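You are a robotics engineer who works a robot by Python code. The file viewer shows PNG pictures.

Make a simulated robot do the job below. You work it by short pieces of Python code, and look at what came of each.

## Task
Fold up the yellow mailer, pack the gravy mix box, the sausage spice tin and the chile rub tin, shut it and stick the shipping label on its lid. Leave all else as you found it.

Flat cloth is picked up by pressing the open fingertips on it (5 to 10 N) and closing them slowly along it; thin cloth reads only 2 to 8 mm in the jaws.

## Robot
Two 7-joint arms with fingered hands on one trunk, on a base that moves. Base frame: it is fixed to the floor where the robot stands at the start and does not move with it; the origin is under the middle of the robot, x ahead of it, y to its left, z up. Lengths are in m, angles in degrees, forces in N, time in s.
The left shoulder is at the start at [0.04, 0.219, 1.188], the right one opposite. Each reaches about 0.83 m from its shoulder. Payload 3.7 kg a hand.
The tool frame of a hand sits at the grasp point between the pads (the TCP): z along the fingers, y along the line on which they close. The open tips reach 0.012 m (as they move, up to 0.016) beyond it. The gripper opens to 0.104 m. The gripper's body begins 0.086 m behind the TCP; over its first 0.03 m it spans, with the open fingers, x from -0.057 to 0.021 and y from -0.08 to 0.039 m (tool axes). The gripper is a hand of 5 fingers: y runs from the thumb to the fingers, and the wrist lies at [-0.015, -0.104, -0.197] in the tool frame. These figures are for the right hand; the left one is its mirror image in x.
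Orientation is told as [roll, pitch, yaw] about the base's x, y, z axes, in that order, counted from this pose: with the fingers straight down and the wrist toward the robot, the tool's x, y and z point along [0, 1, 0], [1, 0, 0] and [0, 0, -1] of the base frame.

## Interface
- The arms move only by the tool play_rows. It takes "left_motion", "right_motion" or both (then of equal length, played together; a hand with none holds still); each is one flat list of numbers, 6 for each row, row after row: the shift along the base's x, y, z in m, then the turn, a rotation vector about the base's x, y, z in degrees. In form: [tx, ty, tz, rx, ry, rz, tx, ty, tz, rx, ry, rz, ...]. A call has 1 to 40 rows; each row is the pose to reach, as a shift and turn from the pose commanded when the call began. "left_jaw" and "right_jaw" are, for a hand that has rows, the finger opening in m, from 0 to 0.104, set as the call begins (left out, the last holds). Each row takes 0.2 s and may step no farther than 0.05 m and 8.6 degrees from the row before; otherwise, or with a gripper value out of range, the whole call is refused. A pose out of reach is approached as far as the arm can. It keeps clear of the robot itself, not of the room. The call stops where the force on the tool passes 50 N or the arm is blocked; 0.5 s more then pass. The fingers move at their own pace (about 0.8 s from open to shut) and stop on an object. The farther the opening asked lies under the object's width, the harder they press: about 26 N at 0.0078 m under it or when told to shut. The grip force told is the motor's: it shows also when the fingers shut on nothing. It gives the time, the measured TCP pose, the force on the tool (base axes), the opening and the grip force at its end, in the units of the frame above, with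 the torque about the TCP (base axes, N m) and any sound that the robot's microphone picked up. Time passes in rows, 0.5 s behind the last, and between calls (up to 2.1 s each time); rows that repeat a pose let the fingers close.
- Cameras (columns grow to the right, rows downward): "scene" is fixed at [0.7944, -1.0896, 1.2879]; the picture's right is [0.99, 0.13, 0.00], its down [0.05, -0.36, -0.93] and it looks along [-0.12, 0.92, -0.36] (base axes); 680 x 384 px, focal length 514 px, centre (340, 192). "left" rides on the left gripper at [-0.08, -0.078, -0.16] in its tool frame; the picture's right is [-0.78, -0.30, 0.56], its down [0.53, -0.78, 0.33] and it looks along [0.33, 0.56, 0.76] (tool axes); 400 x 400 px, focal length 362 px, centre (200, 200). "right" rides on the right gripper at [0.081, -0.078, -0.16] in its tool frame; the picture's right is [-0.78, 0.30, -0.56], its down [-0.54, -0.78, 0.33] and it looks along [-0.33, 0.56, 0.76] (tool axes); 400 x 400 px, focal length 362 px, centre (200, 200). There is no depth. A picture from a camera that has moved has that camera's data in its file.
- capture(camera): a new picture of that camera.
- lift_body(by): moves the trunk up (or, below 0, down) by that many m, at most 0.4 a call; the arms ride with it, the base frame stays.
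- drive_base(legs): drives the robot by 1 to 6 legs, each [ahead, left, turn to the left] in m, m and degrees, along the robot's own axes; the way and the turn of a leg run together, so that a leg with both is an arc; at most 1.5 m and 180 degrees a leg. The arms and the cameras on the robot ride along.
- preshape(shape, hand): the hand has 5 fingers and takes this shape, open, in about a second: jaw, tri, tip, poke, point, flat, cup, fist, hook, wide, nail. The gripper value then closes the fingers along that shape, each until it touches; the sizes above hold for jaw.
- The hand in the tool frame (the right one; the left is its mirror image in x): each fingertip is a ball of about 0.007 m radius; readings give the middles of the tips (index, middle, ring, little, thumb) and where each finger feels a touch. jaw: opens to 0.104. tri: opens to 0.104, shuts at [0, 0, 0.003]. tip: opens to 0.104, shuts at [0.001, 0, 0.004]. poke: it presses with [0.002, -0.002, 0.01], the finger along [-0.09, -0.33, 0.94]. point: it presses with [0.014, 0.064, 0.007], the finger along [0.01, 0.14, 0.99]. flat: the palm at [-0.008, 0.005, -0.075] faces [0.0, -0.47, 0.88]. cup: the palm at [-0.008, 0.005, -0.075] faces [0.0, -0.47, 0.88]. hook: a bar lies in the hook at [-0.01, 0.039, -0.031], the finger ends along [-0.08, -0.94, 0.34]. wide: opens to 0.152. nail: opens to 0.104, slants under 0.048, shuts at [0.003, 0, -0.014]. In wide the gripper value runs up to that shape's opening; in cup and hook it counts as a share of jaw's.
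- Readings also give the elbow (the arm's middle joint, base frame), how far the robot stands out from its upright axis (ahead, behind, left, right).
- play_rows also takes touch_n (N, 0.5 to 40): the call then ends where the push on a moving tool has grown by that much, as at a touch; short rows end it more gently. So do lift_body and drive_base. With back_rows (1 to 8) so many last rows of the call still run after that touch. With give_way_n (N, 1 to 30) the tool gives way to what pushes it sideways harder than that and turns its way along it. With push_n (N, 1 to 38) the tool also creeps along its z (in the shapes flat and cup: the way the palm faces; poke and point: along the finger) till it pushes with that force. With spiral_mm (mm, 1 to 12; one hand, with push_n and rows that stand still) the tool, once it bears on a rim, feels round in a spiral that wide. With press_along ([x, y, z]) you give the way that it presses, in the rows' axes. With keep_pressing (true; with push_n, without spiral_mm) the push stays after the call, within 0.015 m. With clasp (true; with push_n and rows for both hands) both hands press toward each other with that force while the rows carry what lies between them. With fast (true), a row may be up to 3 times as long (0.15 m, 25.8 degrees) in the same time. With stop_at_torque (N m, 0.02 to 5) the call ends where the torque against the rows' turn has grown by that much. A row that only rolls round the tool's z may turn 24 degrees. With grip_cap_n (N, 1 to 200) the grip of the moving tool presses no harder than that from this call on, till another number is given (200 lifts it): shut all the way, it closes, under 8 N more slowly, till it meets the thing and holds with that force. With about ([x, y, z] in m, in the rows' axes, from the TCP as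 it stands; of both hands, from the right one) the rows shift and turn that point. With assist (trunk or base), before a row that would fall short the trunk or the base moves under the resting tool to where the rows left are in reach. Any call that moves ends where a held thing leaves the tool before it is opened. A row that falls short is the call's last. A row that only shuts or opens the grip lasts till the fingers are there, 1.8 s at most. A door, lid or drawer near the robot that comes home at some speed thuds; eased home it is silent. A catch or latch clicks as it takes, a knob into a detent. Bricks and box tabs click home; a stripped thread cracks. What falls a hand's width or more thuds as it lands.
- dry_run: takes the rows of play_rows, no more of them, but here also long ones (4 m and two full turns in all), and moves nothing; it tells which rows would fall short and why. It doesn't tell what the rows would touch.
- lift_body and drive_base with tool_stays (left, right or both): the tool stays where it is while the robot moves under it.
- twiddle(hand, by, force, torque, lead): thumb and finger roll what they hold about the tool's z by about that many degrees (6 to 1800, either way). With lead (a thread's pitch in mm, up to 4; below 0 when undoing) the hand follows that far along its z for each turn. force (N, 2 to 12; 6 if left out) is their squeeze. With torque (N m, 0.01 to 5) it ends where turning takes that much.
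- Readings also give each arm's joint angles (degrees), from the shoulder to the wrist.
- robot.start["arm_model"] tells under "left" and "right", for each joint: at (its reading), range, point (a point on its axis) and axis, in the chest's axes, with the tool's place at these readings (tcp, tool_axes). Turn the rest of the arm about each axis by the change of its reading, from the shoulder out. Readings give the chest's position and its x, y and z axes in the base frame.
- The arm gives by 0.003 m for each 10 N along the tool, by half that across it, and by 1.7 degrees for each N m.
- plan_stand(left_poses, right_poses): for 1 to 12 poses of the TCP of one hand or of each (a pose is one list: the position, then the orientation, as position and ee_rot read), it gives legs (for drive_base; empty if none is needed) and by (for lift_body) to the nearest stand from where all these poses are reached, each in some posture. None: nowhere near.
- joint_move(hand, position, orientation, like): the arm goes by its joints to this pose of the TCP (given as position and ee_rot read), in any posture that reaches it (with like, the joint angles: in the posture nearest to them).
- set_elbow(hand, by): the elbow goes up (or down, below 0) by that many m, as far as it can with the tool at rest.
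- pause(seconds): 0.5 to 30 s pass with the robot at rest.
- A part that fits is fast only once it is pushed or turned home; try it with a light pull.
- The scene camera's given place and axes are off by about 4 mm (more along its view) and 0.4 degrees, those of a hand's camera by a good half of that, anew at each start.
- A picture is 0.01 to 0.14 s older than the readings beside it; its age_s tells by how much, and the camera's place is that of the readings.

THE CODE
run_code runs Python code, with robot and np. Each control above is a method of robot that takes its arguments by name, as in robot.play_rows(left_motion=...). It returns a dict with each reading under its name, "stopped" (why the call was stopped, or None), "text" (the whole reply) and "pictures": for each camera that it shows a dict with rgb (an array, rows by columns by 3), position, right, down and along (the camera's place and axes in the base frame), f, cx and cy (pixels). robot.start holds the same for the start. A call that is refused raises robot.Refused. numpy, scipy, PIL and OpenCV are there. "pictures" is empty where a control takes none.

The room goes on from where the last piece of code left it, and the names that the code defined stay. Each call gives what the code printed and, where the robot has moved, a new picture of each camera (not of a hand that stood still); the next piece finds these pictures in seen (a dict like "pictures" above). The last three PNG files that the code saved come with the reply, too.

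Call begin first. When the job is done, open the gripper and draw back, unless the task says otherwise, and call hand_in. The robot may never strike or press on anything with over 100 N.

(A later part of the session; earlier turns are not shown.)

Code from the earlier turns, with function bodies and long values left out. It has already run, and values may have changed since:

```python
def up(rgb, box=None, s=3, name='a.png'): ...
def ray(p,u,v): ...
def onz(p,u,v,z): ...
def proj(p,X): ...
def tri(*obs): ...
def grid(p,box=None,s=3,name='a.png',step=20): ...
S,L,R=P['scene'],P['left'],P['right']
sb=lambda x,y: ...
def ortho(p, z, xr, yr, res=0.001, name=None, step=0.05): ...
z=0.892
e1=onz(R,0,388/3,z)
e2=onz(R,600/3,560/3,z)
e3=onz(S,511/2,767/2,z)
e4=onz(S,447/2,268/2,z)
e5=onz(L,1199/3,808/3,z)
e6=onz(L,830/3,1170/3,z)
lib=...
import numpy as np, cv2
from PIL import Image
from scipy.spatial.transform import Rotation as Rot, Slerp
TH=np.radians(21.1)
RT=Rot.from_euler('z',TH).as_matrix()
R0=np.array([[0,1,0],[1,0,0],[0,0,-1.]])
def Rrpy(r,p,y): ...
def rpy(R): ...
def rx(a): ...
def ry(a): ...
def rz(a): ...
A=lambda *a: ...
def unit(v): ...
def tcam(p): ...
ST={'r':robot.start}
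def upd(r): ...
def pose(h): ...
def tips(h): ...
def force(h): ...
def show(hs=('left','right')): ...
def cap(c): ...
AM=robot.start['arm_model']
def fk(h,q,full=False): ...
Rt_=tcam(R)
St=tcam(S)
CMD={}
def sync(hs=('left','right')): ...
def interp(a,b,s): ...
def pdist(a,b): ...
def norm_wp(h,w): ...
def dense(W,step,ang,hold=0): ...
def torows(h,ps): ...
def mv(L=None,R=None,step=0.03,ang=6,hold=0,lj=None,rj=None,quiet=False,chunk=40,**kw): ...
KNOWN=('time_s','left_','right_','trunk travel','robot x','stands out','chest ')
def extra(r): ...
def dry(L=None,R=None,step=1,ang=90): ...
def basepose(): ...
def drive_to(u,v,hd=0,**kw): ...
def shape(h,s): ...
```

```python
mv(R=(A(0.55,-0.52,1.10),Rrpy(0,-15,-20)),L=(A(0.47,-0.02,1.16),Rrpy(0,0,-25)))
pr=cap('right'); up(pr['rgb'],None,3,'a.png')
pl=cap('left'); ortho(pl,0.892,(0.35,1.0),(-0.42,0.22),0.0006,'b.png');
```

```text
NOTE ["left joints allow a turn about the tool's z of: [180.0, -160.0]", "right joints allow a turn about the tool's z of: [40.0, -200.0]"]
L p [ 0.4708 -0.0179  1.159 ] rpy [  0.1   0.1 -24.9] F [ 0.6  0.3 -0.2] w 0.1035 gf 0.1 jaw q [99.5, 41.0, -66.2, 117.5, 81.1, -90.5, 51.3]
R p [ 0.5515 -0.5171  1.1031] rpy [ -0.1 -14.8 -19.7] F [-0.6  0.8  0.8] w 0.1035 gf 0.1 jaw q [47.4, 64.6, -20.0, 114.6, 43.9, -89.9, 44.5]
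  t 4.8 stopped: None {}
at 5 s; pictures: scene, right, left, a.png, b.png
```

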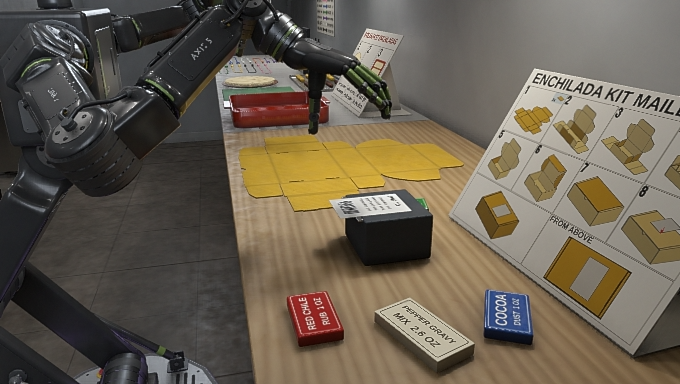

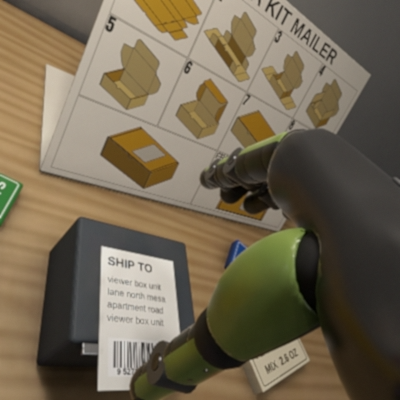

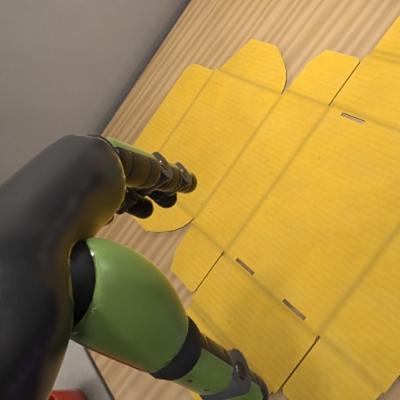

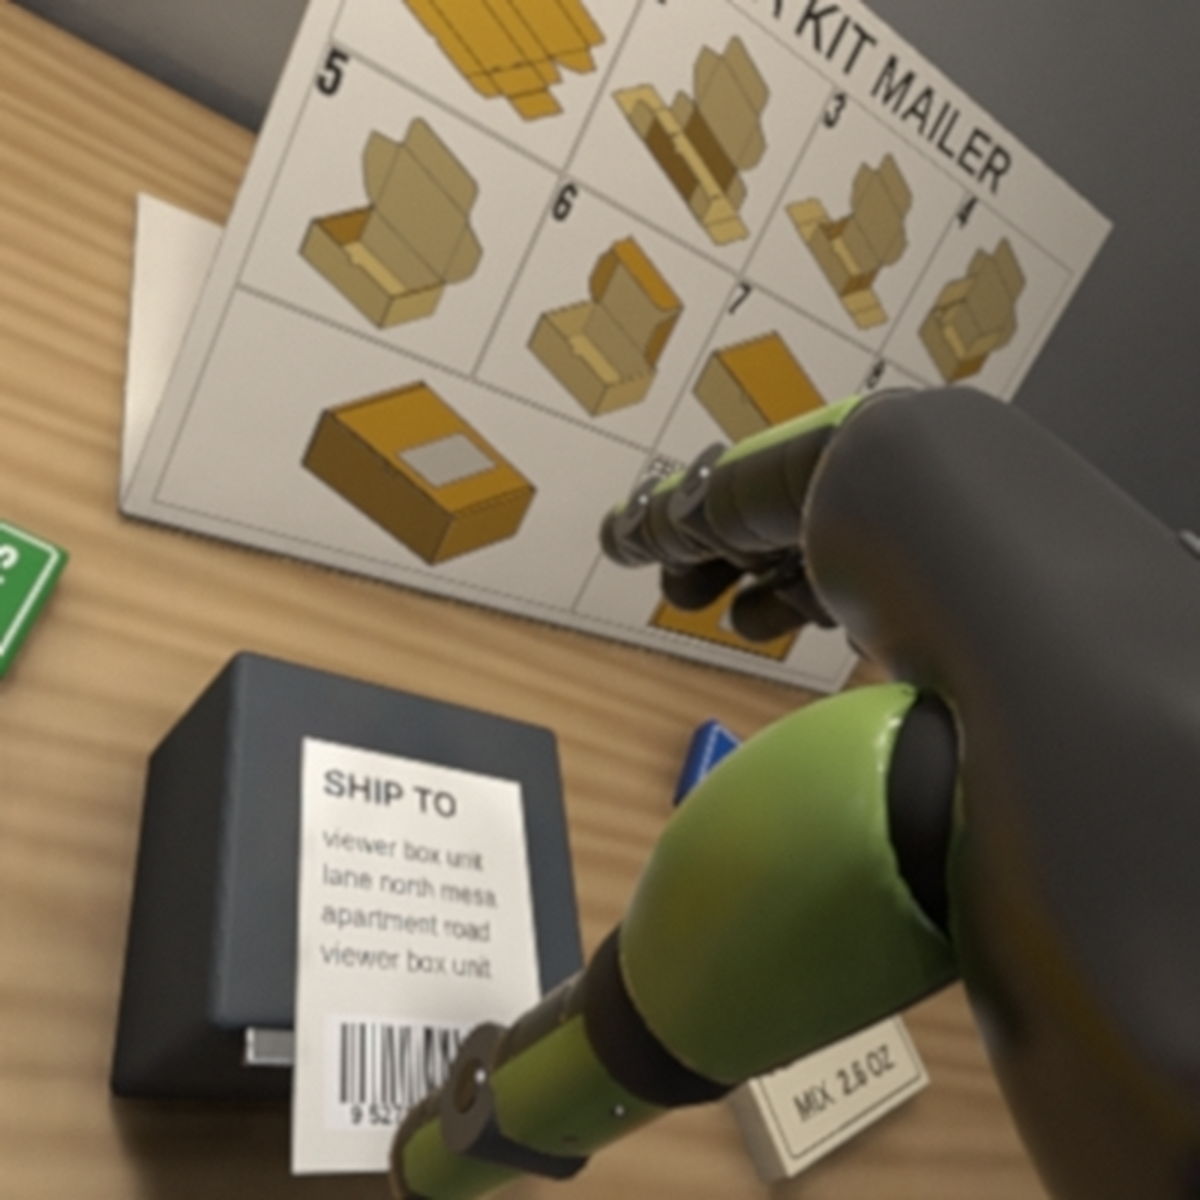

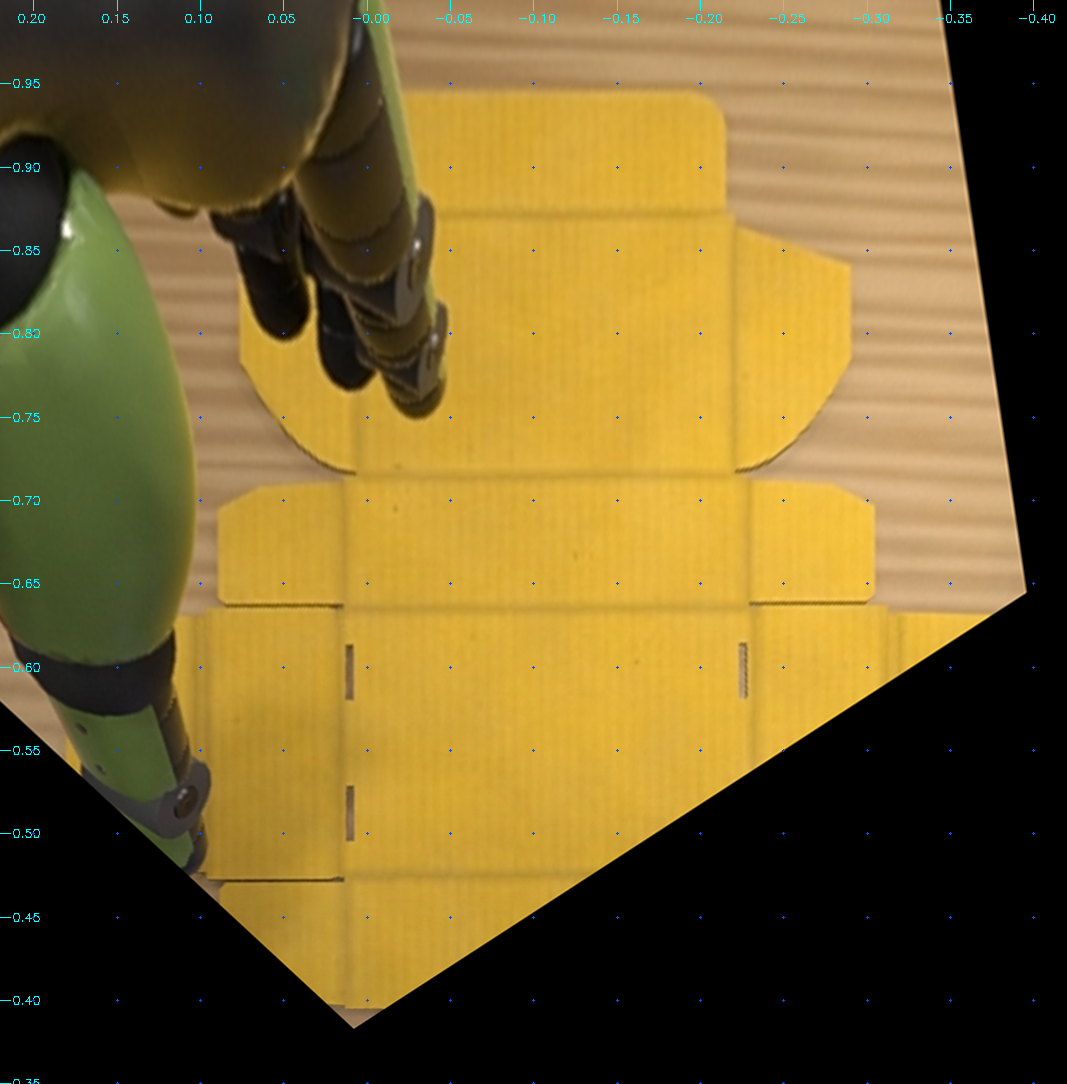

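```python
mv(R=(A(0.50,-0.66,1.07),Rrpy(0,0,0)))
ims=[]
def crop_at(p,X,w=90,s=3):
    u,v=proj(p,X); u=int(u);v=int(v)
    return np.array(Image.fromarray(np.asarray(p['rgb']).astype(np.uint8)).crop((u-w,v-w,u+w,v+w)).resize((int(2*w*s),int(2*w*s)),Image.LANCZOS))
def tile(ims,n,name):
    h=max(i.shape[0] for i in ims);w=max(i.shape[1] for i in ims)
    out=np.zeros((h*((len(ims)+n-1)//n),w*n,3),np.uint8)
    for k,i in enumerate(ims): out[(k//n)*h:(k//n)*h+i.shape[0],(k%n)*w:(k%n)*w+i.shape[1]]=i
    Image.fromarray(out).save(name)
def lab(im,t): im=np.ascontiguousarray(im); cv2.putText(im,t,(5,20),0,0.7,(0,255,255),2); return im
TIPS={}
for s,ws in (('nail',(0.104,0.045,0.02,0.0)),('tip',(0.05,0.0)),('jaw',(0.04,0.0)),('point',(None,)),('poke',(None,)),('flat',(None,)),('hook',(None,))):
    shape('right',s)
    for w in ws:
        if w is not None: mv(R=CMD['right'],hold=3,rj=w,quiet=True)
        TIPS[s,w]=A(ST['r']['right_fingertips']); print(s,w,ST['r']['right_gripper_width'],TIPS[s,w].tolist())
        p,Rm=pose('right'); ims.append(lab(crop_at(cap('scene'),p+A(-0.02,0,0.05),95,2.2),f'{s} {w}'))
tile(ims,4,'a.png')
```

```text
NOTE ["right joints allow a turn about the tool's z of: [80.0, -70.0]"]
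R p [ 0.4982 -0.658   1.074 ] rpy [0.1 0.1 0. ] F [ 0.1 -0.4  1. ] w 0.1035 gf 0.0 jaw q [33.0, 80.7, -8.0, 86.8, 81.2, -77.7, -2.0]
  t 6.6 stopped: None {}
right nail []
  NOTE ["right joints allow a turn about the tool's z of: [80.0, -70.0]"]
nail 0.104 0.0979 [[0.0005, 0.0586, 0.0024], [-0.0085, -0.0041, -0.0471], [-0.0251, -0.0075, -0.0547], [-0.0363, -0.0082, -0.062], [-0.0004, -0.0602, 0.0022]]
  NOTE ["right joints allow a turn about the tool's z of: [80.0, -70.0]"]
nail 0.045 0.0436 [[0.0014, 0.0296, -0.0141], [-0.0085, -0.0041, -0.0471], [-0.0251, -0.0075, -0.0547], [-0.037, -0.0079, -0.0619], [0.0012, -0.0317, -0.0148]]
  NOTE ["right joints allow a turn about the tool's z of: [80.0, -70.0]"]
nail 0.02 0.0194 [[0.0034, 0.0168, -0.014], [-0.0085, -0.0041, -0.0471], [-0.0251, -0.0075, -0.0547], [-0.037, -0.0079, -0.0619], [0.0021, -0.0184, -0.0151]]
  NOTE ["right joints allow a turn about the tool's z of: [80.0, -70.0]"]
nail 0.0 0.0001 [[0.0037, 0.0029, -0.0143], [-0.0076, -0.0034, -0.0532], [-0.0246, -0.007, -0.0616], [-0.0358, -0.0074, -0.0665], [0.0018, -0.006, -0.0154]]
right tip []
  NOTE ["right joints allow a turn about the tool's z of: [80.0, -70.0]"]
tip 0.05 0.0486 [[-0.0001, 0.0322, 0.0044], [-0.0078, -0.0038, -0.0473], [-0.0252, -0.0069, -0.0543], [-0.0369, -0.0086, -0.0607], [0.0001, -0.0321, 0.0033]]
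  NOTE ["right joints allow a turn about the tool's z of: [80.0, -70.0]"]
tip 0.0 0.0001 [[0.0042, 0.0017, 0.0039], [-0.0084, -0.004, -0.0534], [-0.0246, -0.0067, -0.0598], [-0.0355, -0.0066, -0.0656], [-0.0009, -0.006, 0.0035]]
right jaw []
  NOTE ["right joints allow a turn about the tool's z of: [80.0, -70.0]"]
jaw 0.04 0.0389 [[0.0057, 0.0275, 0.0037], [-0.0114, 0.0276, 0.0024], [-0.0264, 0.0286, -0.0002], [-0.0422, 0.0303, -0.0111], [0.0, -0.0277, 0.0027]]
  NOTE ["right joints allow a turn about the tool's z of: [80.0, -70.0]"]
jaw 0.0 0.0001 [[0.0081, 0.0037, 0.0038], [-0.0117, 0.0018, 0.0033], [-0.0268, 0.0033, 0.0013], [-0.0432, 0.0055, -0.0117], [-0.0005, 0.0039, 0.0006]]
right point []
point None 0.0001 [[0.0135, 0.068, -0.0015], [-0.01, -0.0078, -0.0521], [-0.0248, -0.0106, -0.0591], [-0.0358, -0.0109, -0.0616], [0.0192, 0.0342, -0.0285]]
right poke []
poke None 0.0001 [[0.002, 0.0056, 0.0047], [-0.0093, -0.0038, -0.0405], [-0.025, -0.0066, -0.0518], [-0.0406, -0.0094, -0.055], [0.0104, 0.0042, -0.0399]]
right flat []
flat None 0.0001 [[0.0103, 0.0914, -0.0185], [-0.0102, 0.1026, -0.0161], [-0.0315, 0.0925, -0.0181], [-0.0556, 0.067, -0.0285], [0.0437, 0.0539, -0.048]]
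right hook []
hook None 0.0399 [[0.0086, 0.0345, -0.0163], [-0.0097, 0.0414, -0.0079], [-0.0293, 0.0358, -0.0134], [-0.0467, 0.0273, -0.0287], [0.0488, 0.05, -0.043]]
at 31 s; pictures: scene, right, a.png
```

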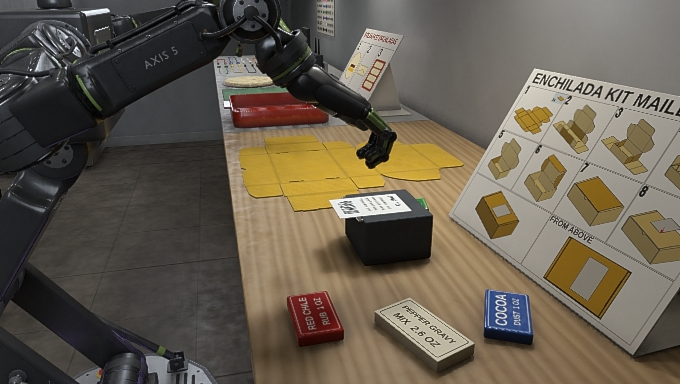

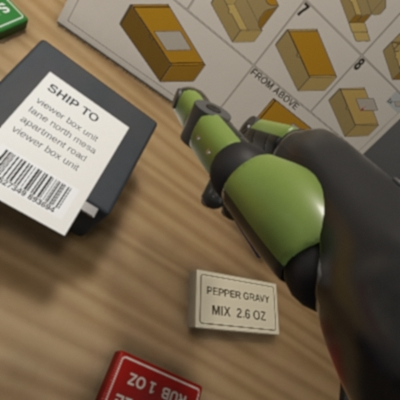

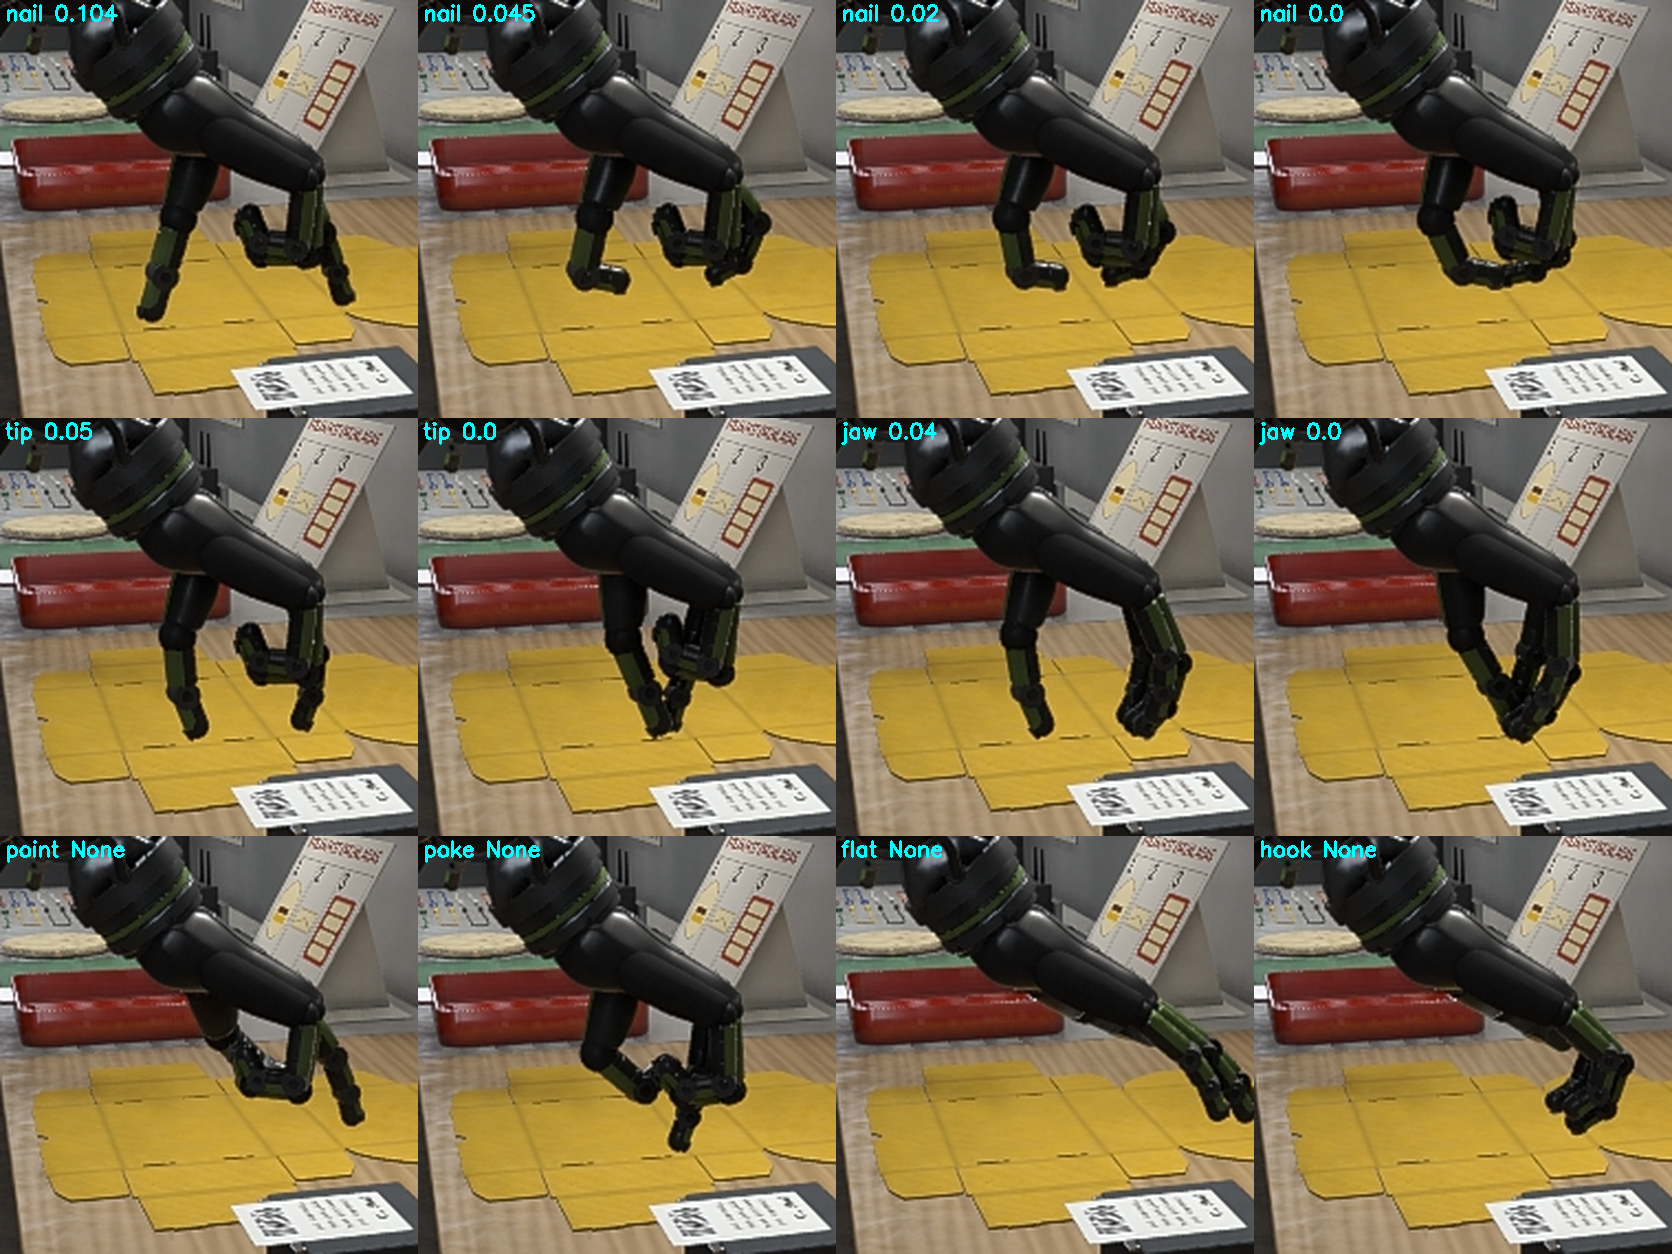

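```python
KNOWN=KNOWN+('left joints allow','right joints allow')
shape('right','poke'); sync()
mv(R=(A(0.66,-0.72,1.07),Rrpy(0,-15,-25)))
pb=cap('right'); up(pb['rgb'],None,3,'a.png')
mv(R=[(A(0.5,-0.6,1.08),Rrpy(0,0,0)),(A(0.44,-0.44,1.0),Rrpy(0,0,20))])
sync(); mv(R=A(0.44,-0.44,0.915))
r=mv(R=A(0.44,-0.44,0.885),step=0.002,touch_n=2); print(tips('right')[0])
r=upd(robot.pause(seconds=0.6)); print(r['text'])
```

```text
right poke []
R p [ 0.6615 -0.7197  1.07  ] rpy [ -0.1 -14.5 -25. ] F [ 0.1 -0.6  0.1] w 0.0002 gf 0.1 poke q [63.4, 54.1, -22.6, 57.9, 40.9, -65.1, 9.4]
  t 34.8 stopped: None {}
R p [ 0.4385 -0.4398  0.9994] rpy [-0.1  0.  19.9] F [ 0.1  0.1 -0.2] w 0.0002 gf 0.1 poke q [4.9, 77.0, 5.7, 127.1, 75.2, -70.7, 16.8]
  t 38.2 stopped: None {}
R p [ 0.4419 -0.439   0.9159] rpy [-0.  -0.1 19.9] F [ 0.6  0.3 -0.1] w 0.0002 gf 0.0 poke q [-4.2, 69.6, 1.3, 124.6, 63.0, -62.7, 13.7]
  t 39.3 stopped: None {}
  NOTE ["stopped in row 5 (right hand): the force on the tool changed by as much as was asked; the commanded pose now lies on the row's line, as far along as the tool got"]
R p [ 0.4419 -0.4393  0.9102] rpy [ 0.   0.  19.9] F [-0.4  0.1  0.9] w 0.0002 gf 0.0 poke q [-4.4, 69.2, 0.8, 124.3, 62.4, -62.2, 13.5]
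  t 40.7 stopped: stopped in row 5 (right hand): the force on the tool changed by as much as was asked; the commanded pose now lies on the row's line, as far along as the tool got {}
[ 0.4397 -0.4375  0.9065]
time_s: 41.3
left_position: [0.4456, 0.1526, 1.159]
left_ee_rot: [0.1, 0.1, -3.8]
left_contact_force: [-0.6, 0.4, -1.0]
left_mean force: [0.13, -0.02, 0.02]
left_torque: [0.01, 0.0, -0.01]
left_gripper_width: 0.1035
left_finger_force: 0.1
left_shape: jaw
left_fingertips: [[-0.0065, 0.0579, 0.0029], [0.0107, 0.0584, 0.004], [0.0278, 0.0606, 0.0006], [0.0417, 0.0568, -0.0187], [-0.0005, -0.0597, 0.0016]]
left_joint angles: [99.9, 40.8, -66.1, 117.1, 81.4, -90.7, 51.0]
left_elbow: [0.1943, 0.3986, 1.2369]
right_position: [0.5704, -0.251, 0.9107]
right_ee_rot: [0.0, 0.0, 41.0]
right_contact_force: [-0.2, 0.1, 0.5]
right_mean force: [-0.01, -0.42, 0.81]
right_torque: [-0.02, 0.0, -0.01]
right_gripper_width: 0.0002
right_finger_force: 0.1
right_shape: poke
right_fingertips: [[0.0025, -0.0003, 0.003], [-0.0073, -0.0044, -0.0471], [-0.0248, -0.0085, -0.0567], [-0.0377, -0.0088, -0.0619], [0.0064, -0.0032, -0.04]]
right_touch: [[0.0052, 0.0025, 0.0114], -, -, -, -]
right_joint angles: [-4.4, 69.3, 0.8, 124.3, 62.4, -62.2, 13.5]
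right_elbow: [0.3103, -0.5511, 1.0749]
trunk travel left (down, up): [-0.423, 0.049]
robot x, y, heading: [0.0778, -0.0893, 21.1]
stands out: [0.51, 0.328, 0.484, 0.594]
chest position: [0.0792, -0.0897, 1.1851]
chest axes: [[0.9329, 0.3601, -0.0013], [-0.3601, 0.9329, 0.0009], [0.0015, -0.0004, 1.0]]
at 41 s; pictures: scene, right, a.png
```

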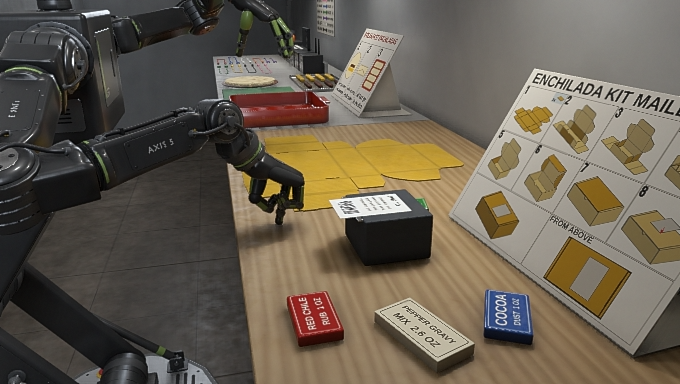

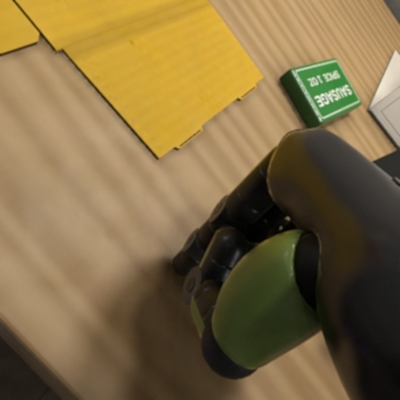

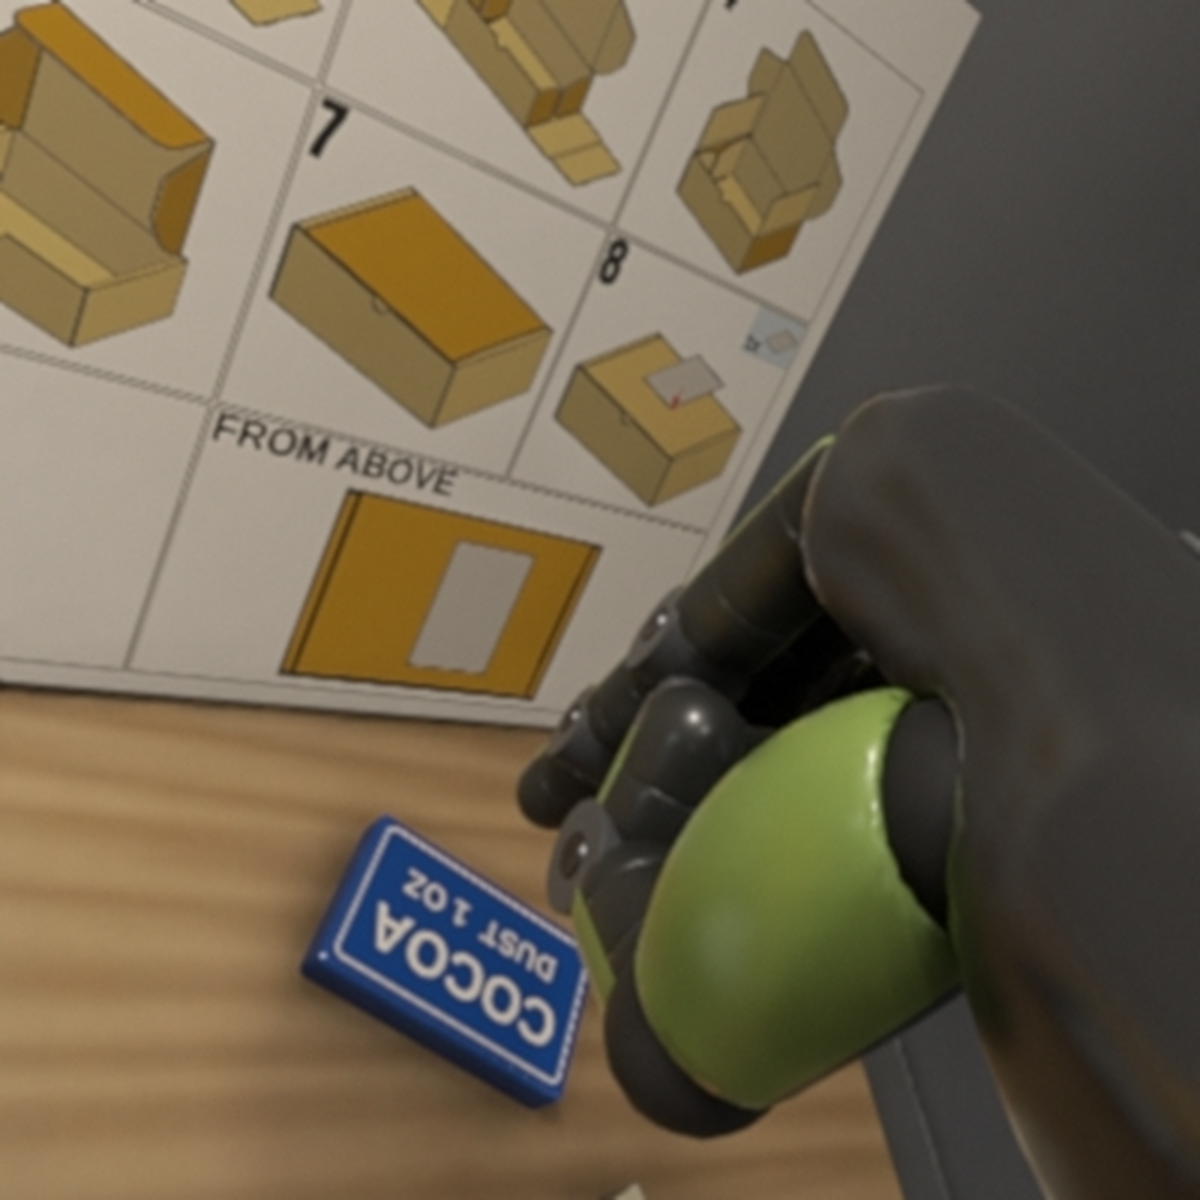

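```python
def touchpts(h):
    t=ST['last'].get(h+'_touch')
    p,Rm=pose(h); out=[]
    if t is None: return None
    for x in t:
        out.append(None if (x is None or isinstance(x,str)) else (p+Rm@A(x)).round(4).tolist())
    return out
print(ST['last'].get('right_touch'), touchpts('right'))
def extra(r): return [l for l in r['text'].split('\n') if l.strip() and (not l.startswith(KNOWN))]
def show(hs=('left','right')):
    r=ST['r']
    if isinstance(hs,str): hs=(hs,)
    for h in hs:
        p,R=pose(h); l=ST.get('last',{})
        F=RT.T@A(l[h+'_mean force']) if h+'_mean force' in l else force(h)
        print(h[0].upper(),'p',p,'rpy',rpy(R).round(1),'F',F.round(1),'w',r[h+'_gripper_width'],'gf',r[h+'_finger_force'],r[h+'_shape'],'q',np.round(r[h+'_joint angles']).astype(int).tolist(),'touch',touchpts(h))
def rest(t=0.6,hs=('left','right')):
    r=upd(robot.pause(seconds=t)); show(hs)
    if extra(r): print('  NOTE',extra(r))
    return r
shape('left','poke'); sync()
mv(R=[A(0.44,-0.44,0.96),A(0.55,-0.2,0.96),A(0.55,-0.2,0.92)],L=[(A(0.5,0.05,1.1),Rrpy(0,0,-20)),A(0.55,0.02,1.0),A(0.55,-0.01,0.92)])
mv(R=A(0.55,-0.2,0.9),step=0.001,touch_n=2); rest(hs='right')
mv(L=A(0.55,-0.01,0.9),step=0.001,touch_n=2); rest(hs='left')
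print(tips('left')[0],tips('right')[0])
```

```text
[[0.0052, 0.0025, 0.0114], None, None, None, None] [[0.4424, -0.4338, 0.8993], None, None, None, None]
left poke []
L p [ 0.5509 -0.0114  0.9204] rpy [  0.    0.1 -20.4] F [0.3 0.4 0.6] w 0.0 gf 0.2 poke q [72, 40, -80, 109, 48, -68, 51] touch None
R p [ 0.55   -0.2012  0.9211] rpy [-0.1  0.  19.8] F [0.9 0.2 0.5] w 0.0002 gf 0.0 poke q [45, 27, -44, 109, 34, -87, 32] touch None
  NOTE ["stopped in row 9 (right hand): the force on the tool changed by as much as was asked; the commanded pose now lies on the row's line, as far along as the tool got"]
R p [ 0.5508 -0.2025  0.9145] rpy [-0.1  0.  20. ] F [-0.3  0.1  1.3] w 0.0002 gf 0.1 poke q [44, 27, -44, 108, 33, -86, 31] touch [[0.5509, -0.1971, 0.9038], None, None, None, None]
R p [ 0.5509 -0.2023  0.9146] rpy [-0.1  0.  19.8] F [-0.1 -0.1  0.8] w 0.0002 gf 0.0 poke q [44, 27, -44, 108, 33, -86, 31] touch [[0.5534, -0.1964, 0.9037], None, None, None, None]
  NOTE ["stopped in row 10 (left hand): the force on the tool changed by as much as was asked; the commanded pose now lies on the row's line, as far along as the tool got"]
L p [ 0.5507 -0.0116  0.9138] rpy [  0.    0.1 -20.4] F [-1.3  0.9  1.2] w 0.0 gf 0.1 poke q [71, 40, -80, 108, 47, -67, 52] touch [[0.5517, -0.0183, 0.9024], None, None, None, None]
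L p [ 0.5507 -0.0116  0.9138] rpy [  0.    0.1 -20.4] F [-1.1  0.4  2.2] w 0.0 gf 0.0 poke q [71, 40, -80, 108, 47, -67, 51] touch [[0.552, -0.0178, 0.9035], None, None, None, None]
[ 0.5501 -0.0133  0.9106] [ 0.5493 -0.1989  0.9111]
at 53 s; pictures: scene, right, left
```

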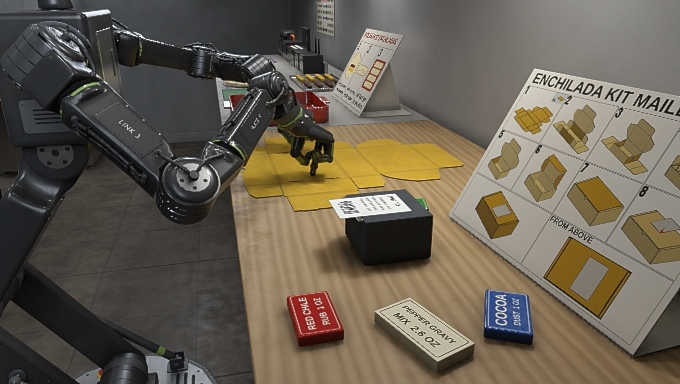

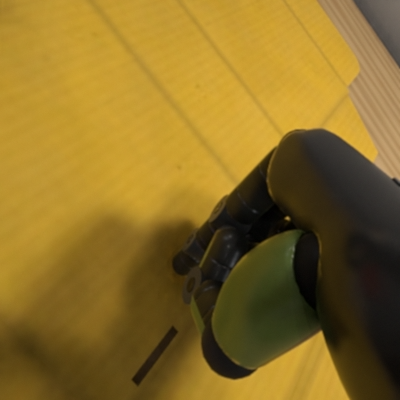

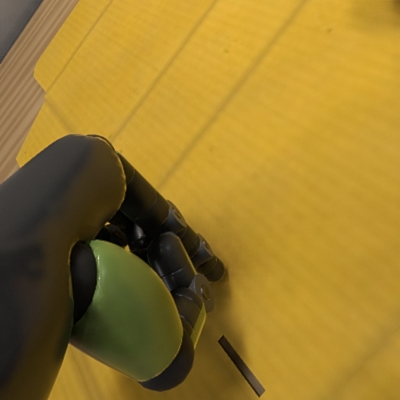

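```python
sync()
mv(R=[A(0.55,-0.2,0.96)],L=[A(0.55,-0.01,0.96)],quiet=True)
VIEWS=[]
def capv(c):
    p=cap(c)
    if c!='scene': p['tool']=pose(c)
    p['cam']=c
    return p
for (l,r_) in [((A(0.55,0.10,1.02),Rrpy(0,0,-30)),(A(0.55,-0.32,1.04),Rrpy(0,0,30))),
               ((A(0.48,0.05,1.12),Rrpy(0,0,-10)),(A(0.48,-0.27,1.12),Rrpy(0,0,10))),
               ((A(0.60,0.12,1.08),Rrpy(0,-10,-55)),(A(0.60,-0.34,1.08),Rrpy(0,-10,55))),
               ((A(0.45,0.20,1.00),Rrpy(0,0,0)),(A(0.45,-0.42,1.02),Rrpy(0,0,10))),
               ((A(0.42,0.08,1.10),Rrpy(0,10,-35)),(A(0.42,-0.30,1.10),Rrpy(0,10,35)))]:
    mv(L=l,R=r_,hold=1); upd(robot.pause(seconds=0.6))
    VIEWS+= [capv('left'),capv('right')]
VIEWS.append(capv('scene'))
tile([ortho(p,0.903,(0.35,1.0),(-0.45,0.22),0.0015,step=0.1) for p in VIEWS],4,'a.png')
```

```text
L p [0.5508 0.1004 1.0195] rpy [  0.1   0.3 -29.6] F [-0.1 -0.3 -0.1] w 0.0 gf 0.1 poke q [78, 58, -70, 108, 75, -66, 20] touch None
R p [ 0.5499 -0.3199  1.0387] rpy [-0.1 -0.1 29.8] F [-0.3  0.6 -0.6] w 0.0002 gf 0.1 poke q [52, 42, -28, 108, 61, -93, 11] touch None
L p [0.4802 0.0488 1.1194] rpy [-0.1  0.2 -9.9] F [ 0.1 -0.6 -0.5] w 0.0 gf 0.1 poke q [93, 51, -66, 124, 73, -93, 59] touch None
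R p [ 0.4791 -0.2705  1.12  ] rpy [-0.2 -0.2  9.9] F [ 0.5 -0.3  0. ] w 0.0002 gf 0.0 poke q [72, 40, -40, 124, 62, -111, 52] touch None
L p [0.5995 0.1215 1.081 ] rpy [ -0.  -10.3 -55.1] F [-0.1  0.5  1. ] w 0.0 gf 0.0 poke q [77, 54, -58, 86, 101, -68, -27] touch None
R p [ 0.5998 -0.3396  1.0787] rpy [ -0.1 -10.2  54.8] F [ 0.1  0.5 -0.9] w 0.0002 gf 0.1 poke q [63, 45, -32, 86, 87, -82, -26] touch None
L p [0.4508 0.2006 0.9996] rpy [-0.3 -0.2  0.2] F [ 0.5 -0.5  0.5] w 0.0 gf 0.1 poke q [67, 83, -65, 132, 60, -69, 53] touch None
R p [ 0.4509 -0.4192  1.0215] rpy [-0.  -0.1 10.2] F [-0.8 -0.  -0.6] w 0.0002 gf 0.0 poke q [35, 79, -25, 130, 69, -73, 36] touch None
L p [0.4197 0.0812 1.0994] rpy [  0.   10.  -34.8] F [-1.4  0.  -0.4] w 0.0 gf 0.1 poke q [88, 60, -61, 125, 92, -90, 31] touch None
R p [ 0.42   -0.2994  1.1007] rpy [ 0.  10.1 35.2] F [ 0.  -0.8 -0.4] w 0.0002 gf 0.1 poke q [72, 52, -40, 125, 86, -103, 30] touch None
at 68 s; pictures: scene, right, left, a.png
```

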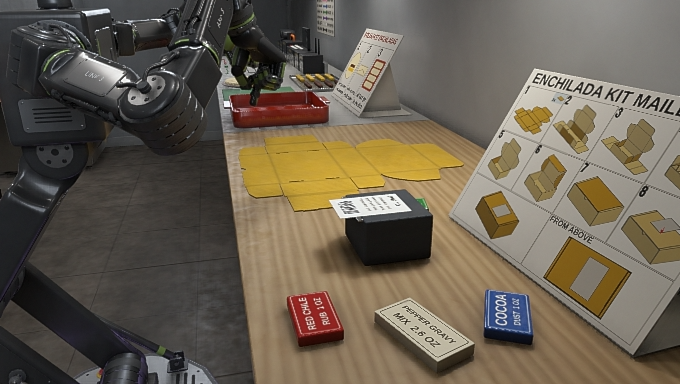

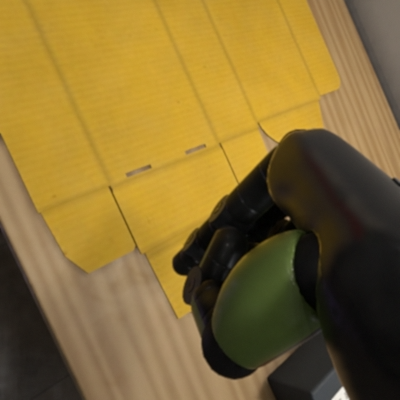

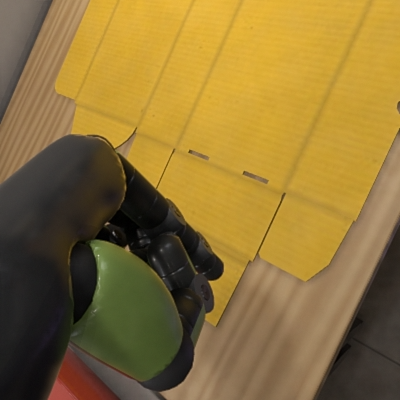

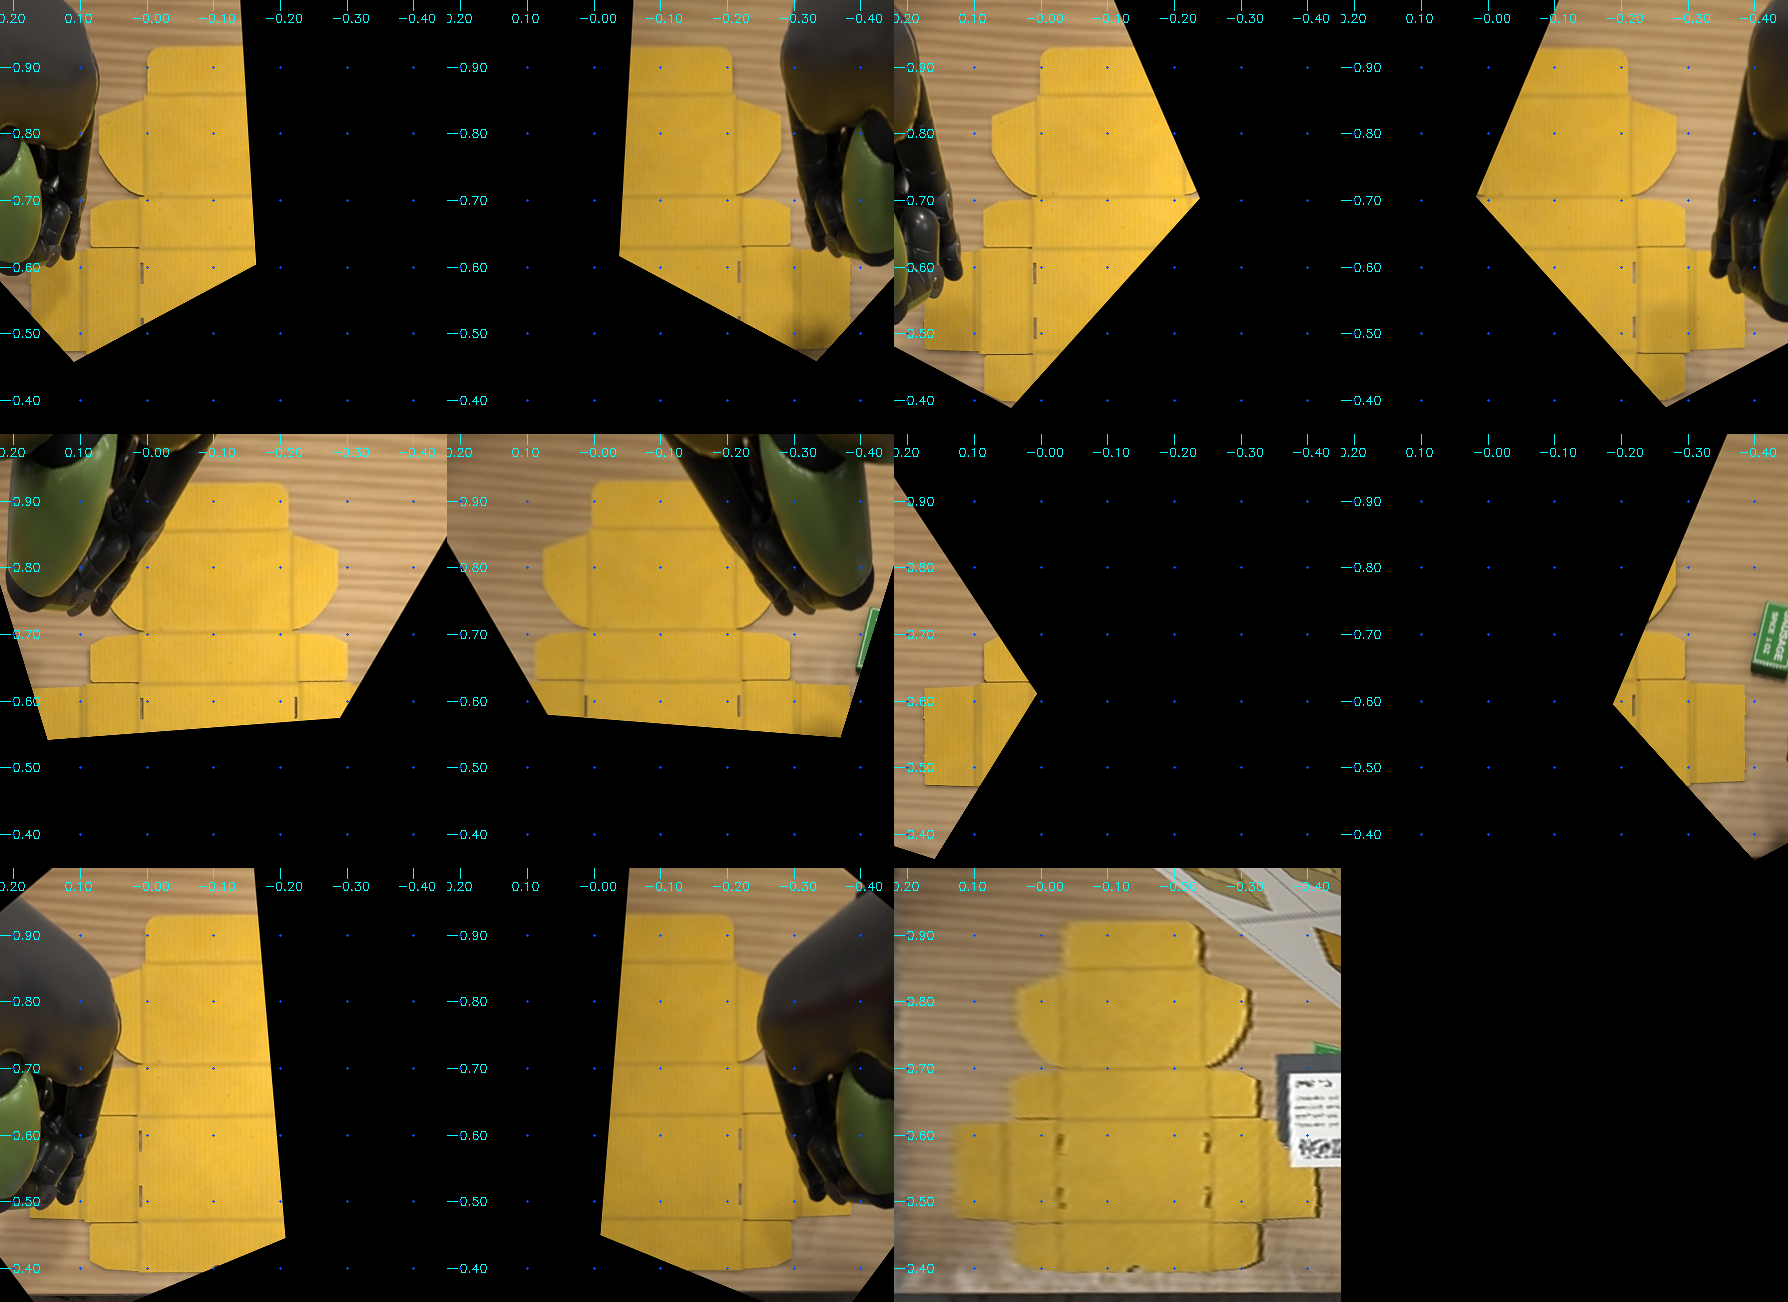

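```python
ortho(VIEWS[2],0.903,(0.38,0.96),(-0.13,0.20),0.0004,'a.png',step=0.02)
ortho(VIEWS[8],0.903,(0.38,0.66),(-0.2,0.20),0.0004,'b.png',step=0.02)
ortho(VIEWS[6],0.903,(0.44,0.72),(-0.0,0.20),0.0003,'c.png',step=0.02);
```

```text
at 68 s; pictures: a.png, b.png, c.png
```

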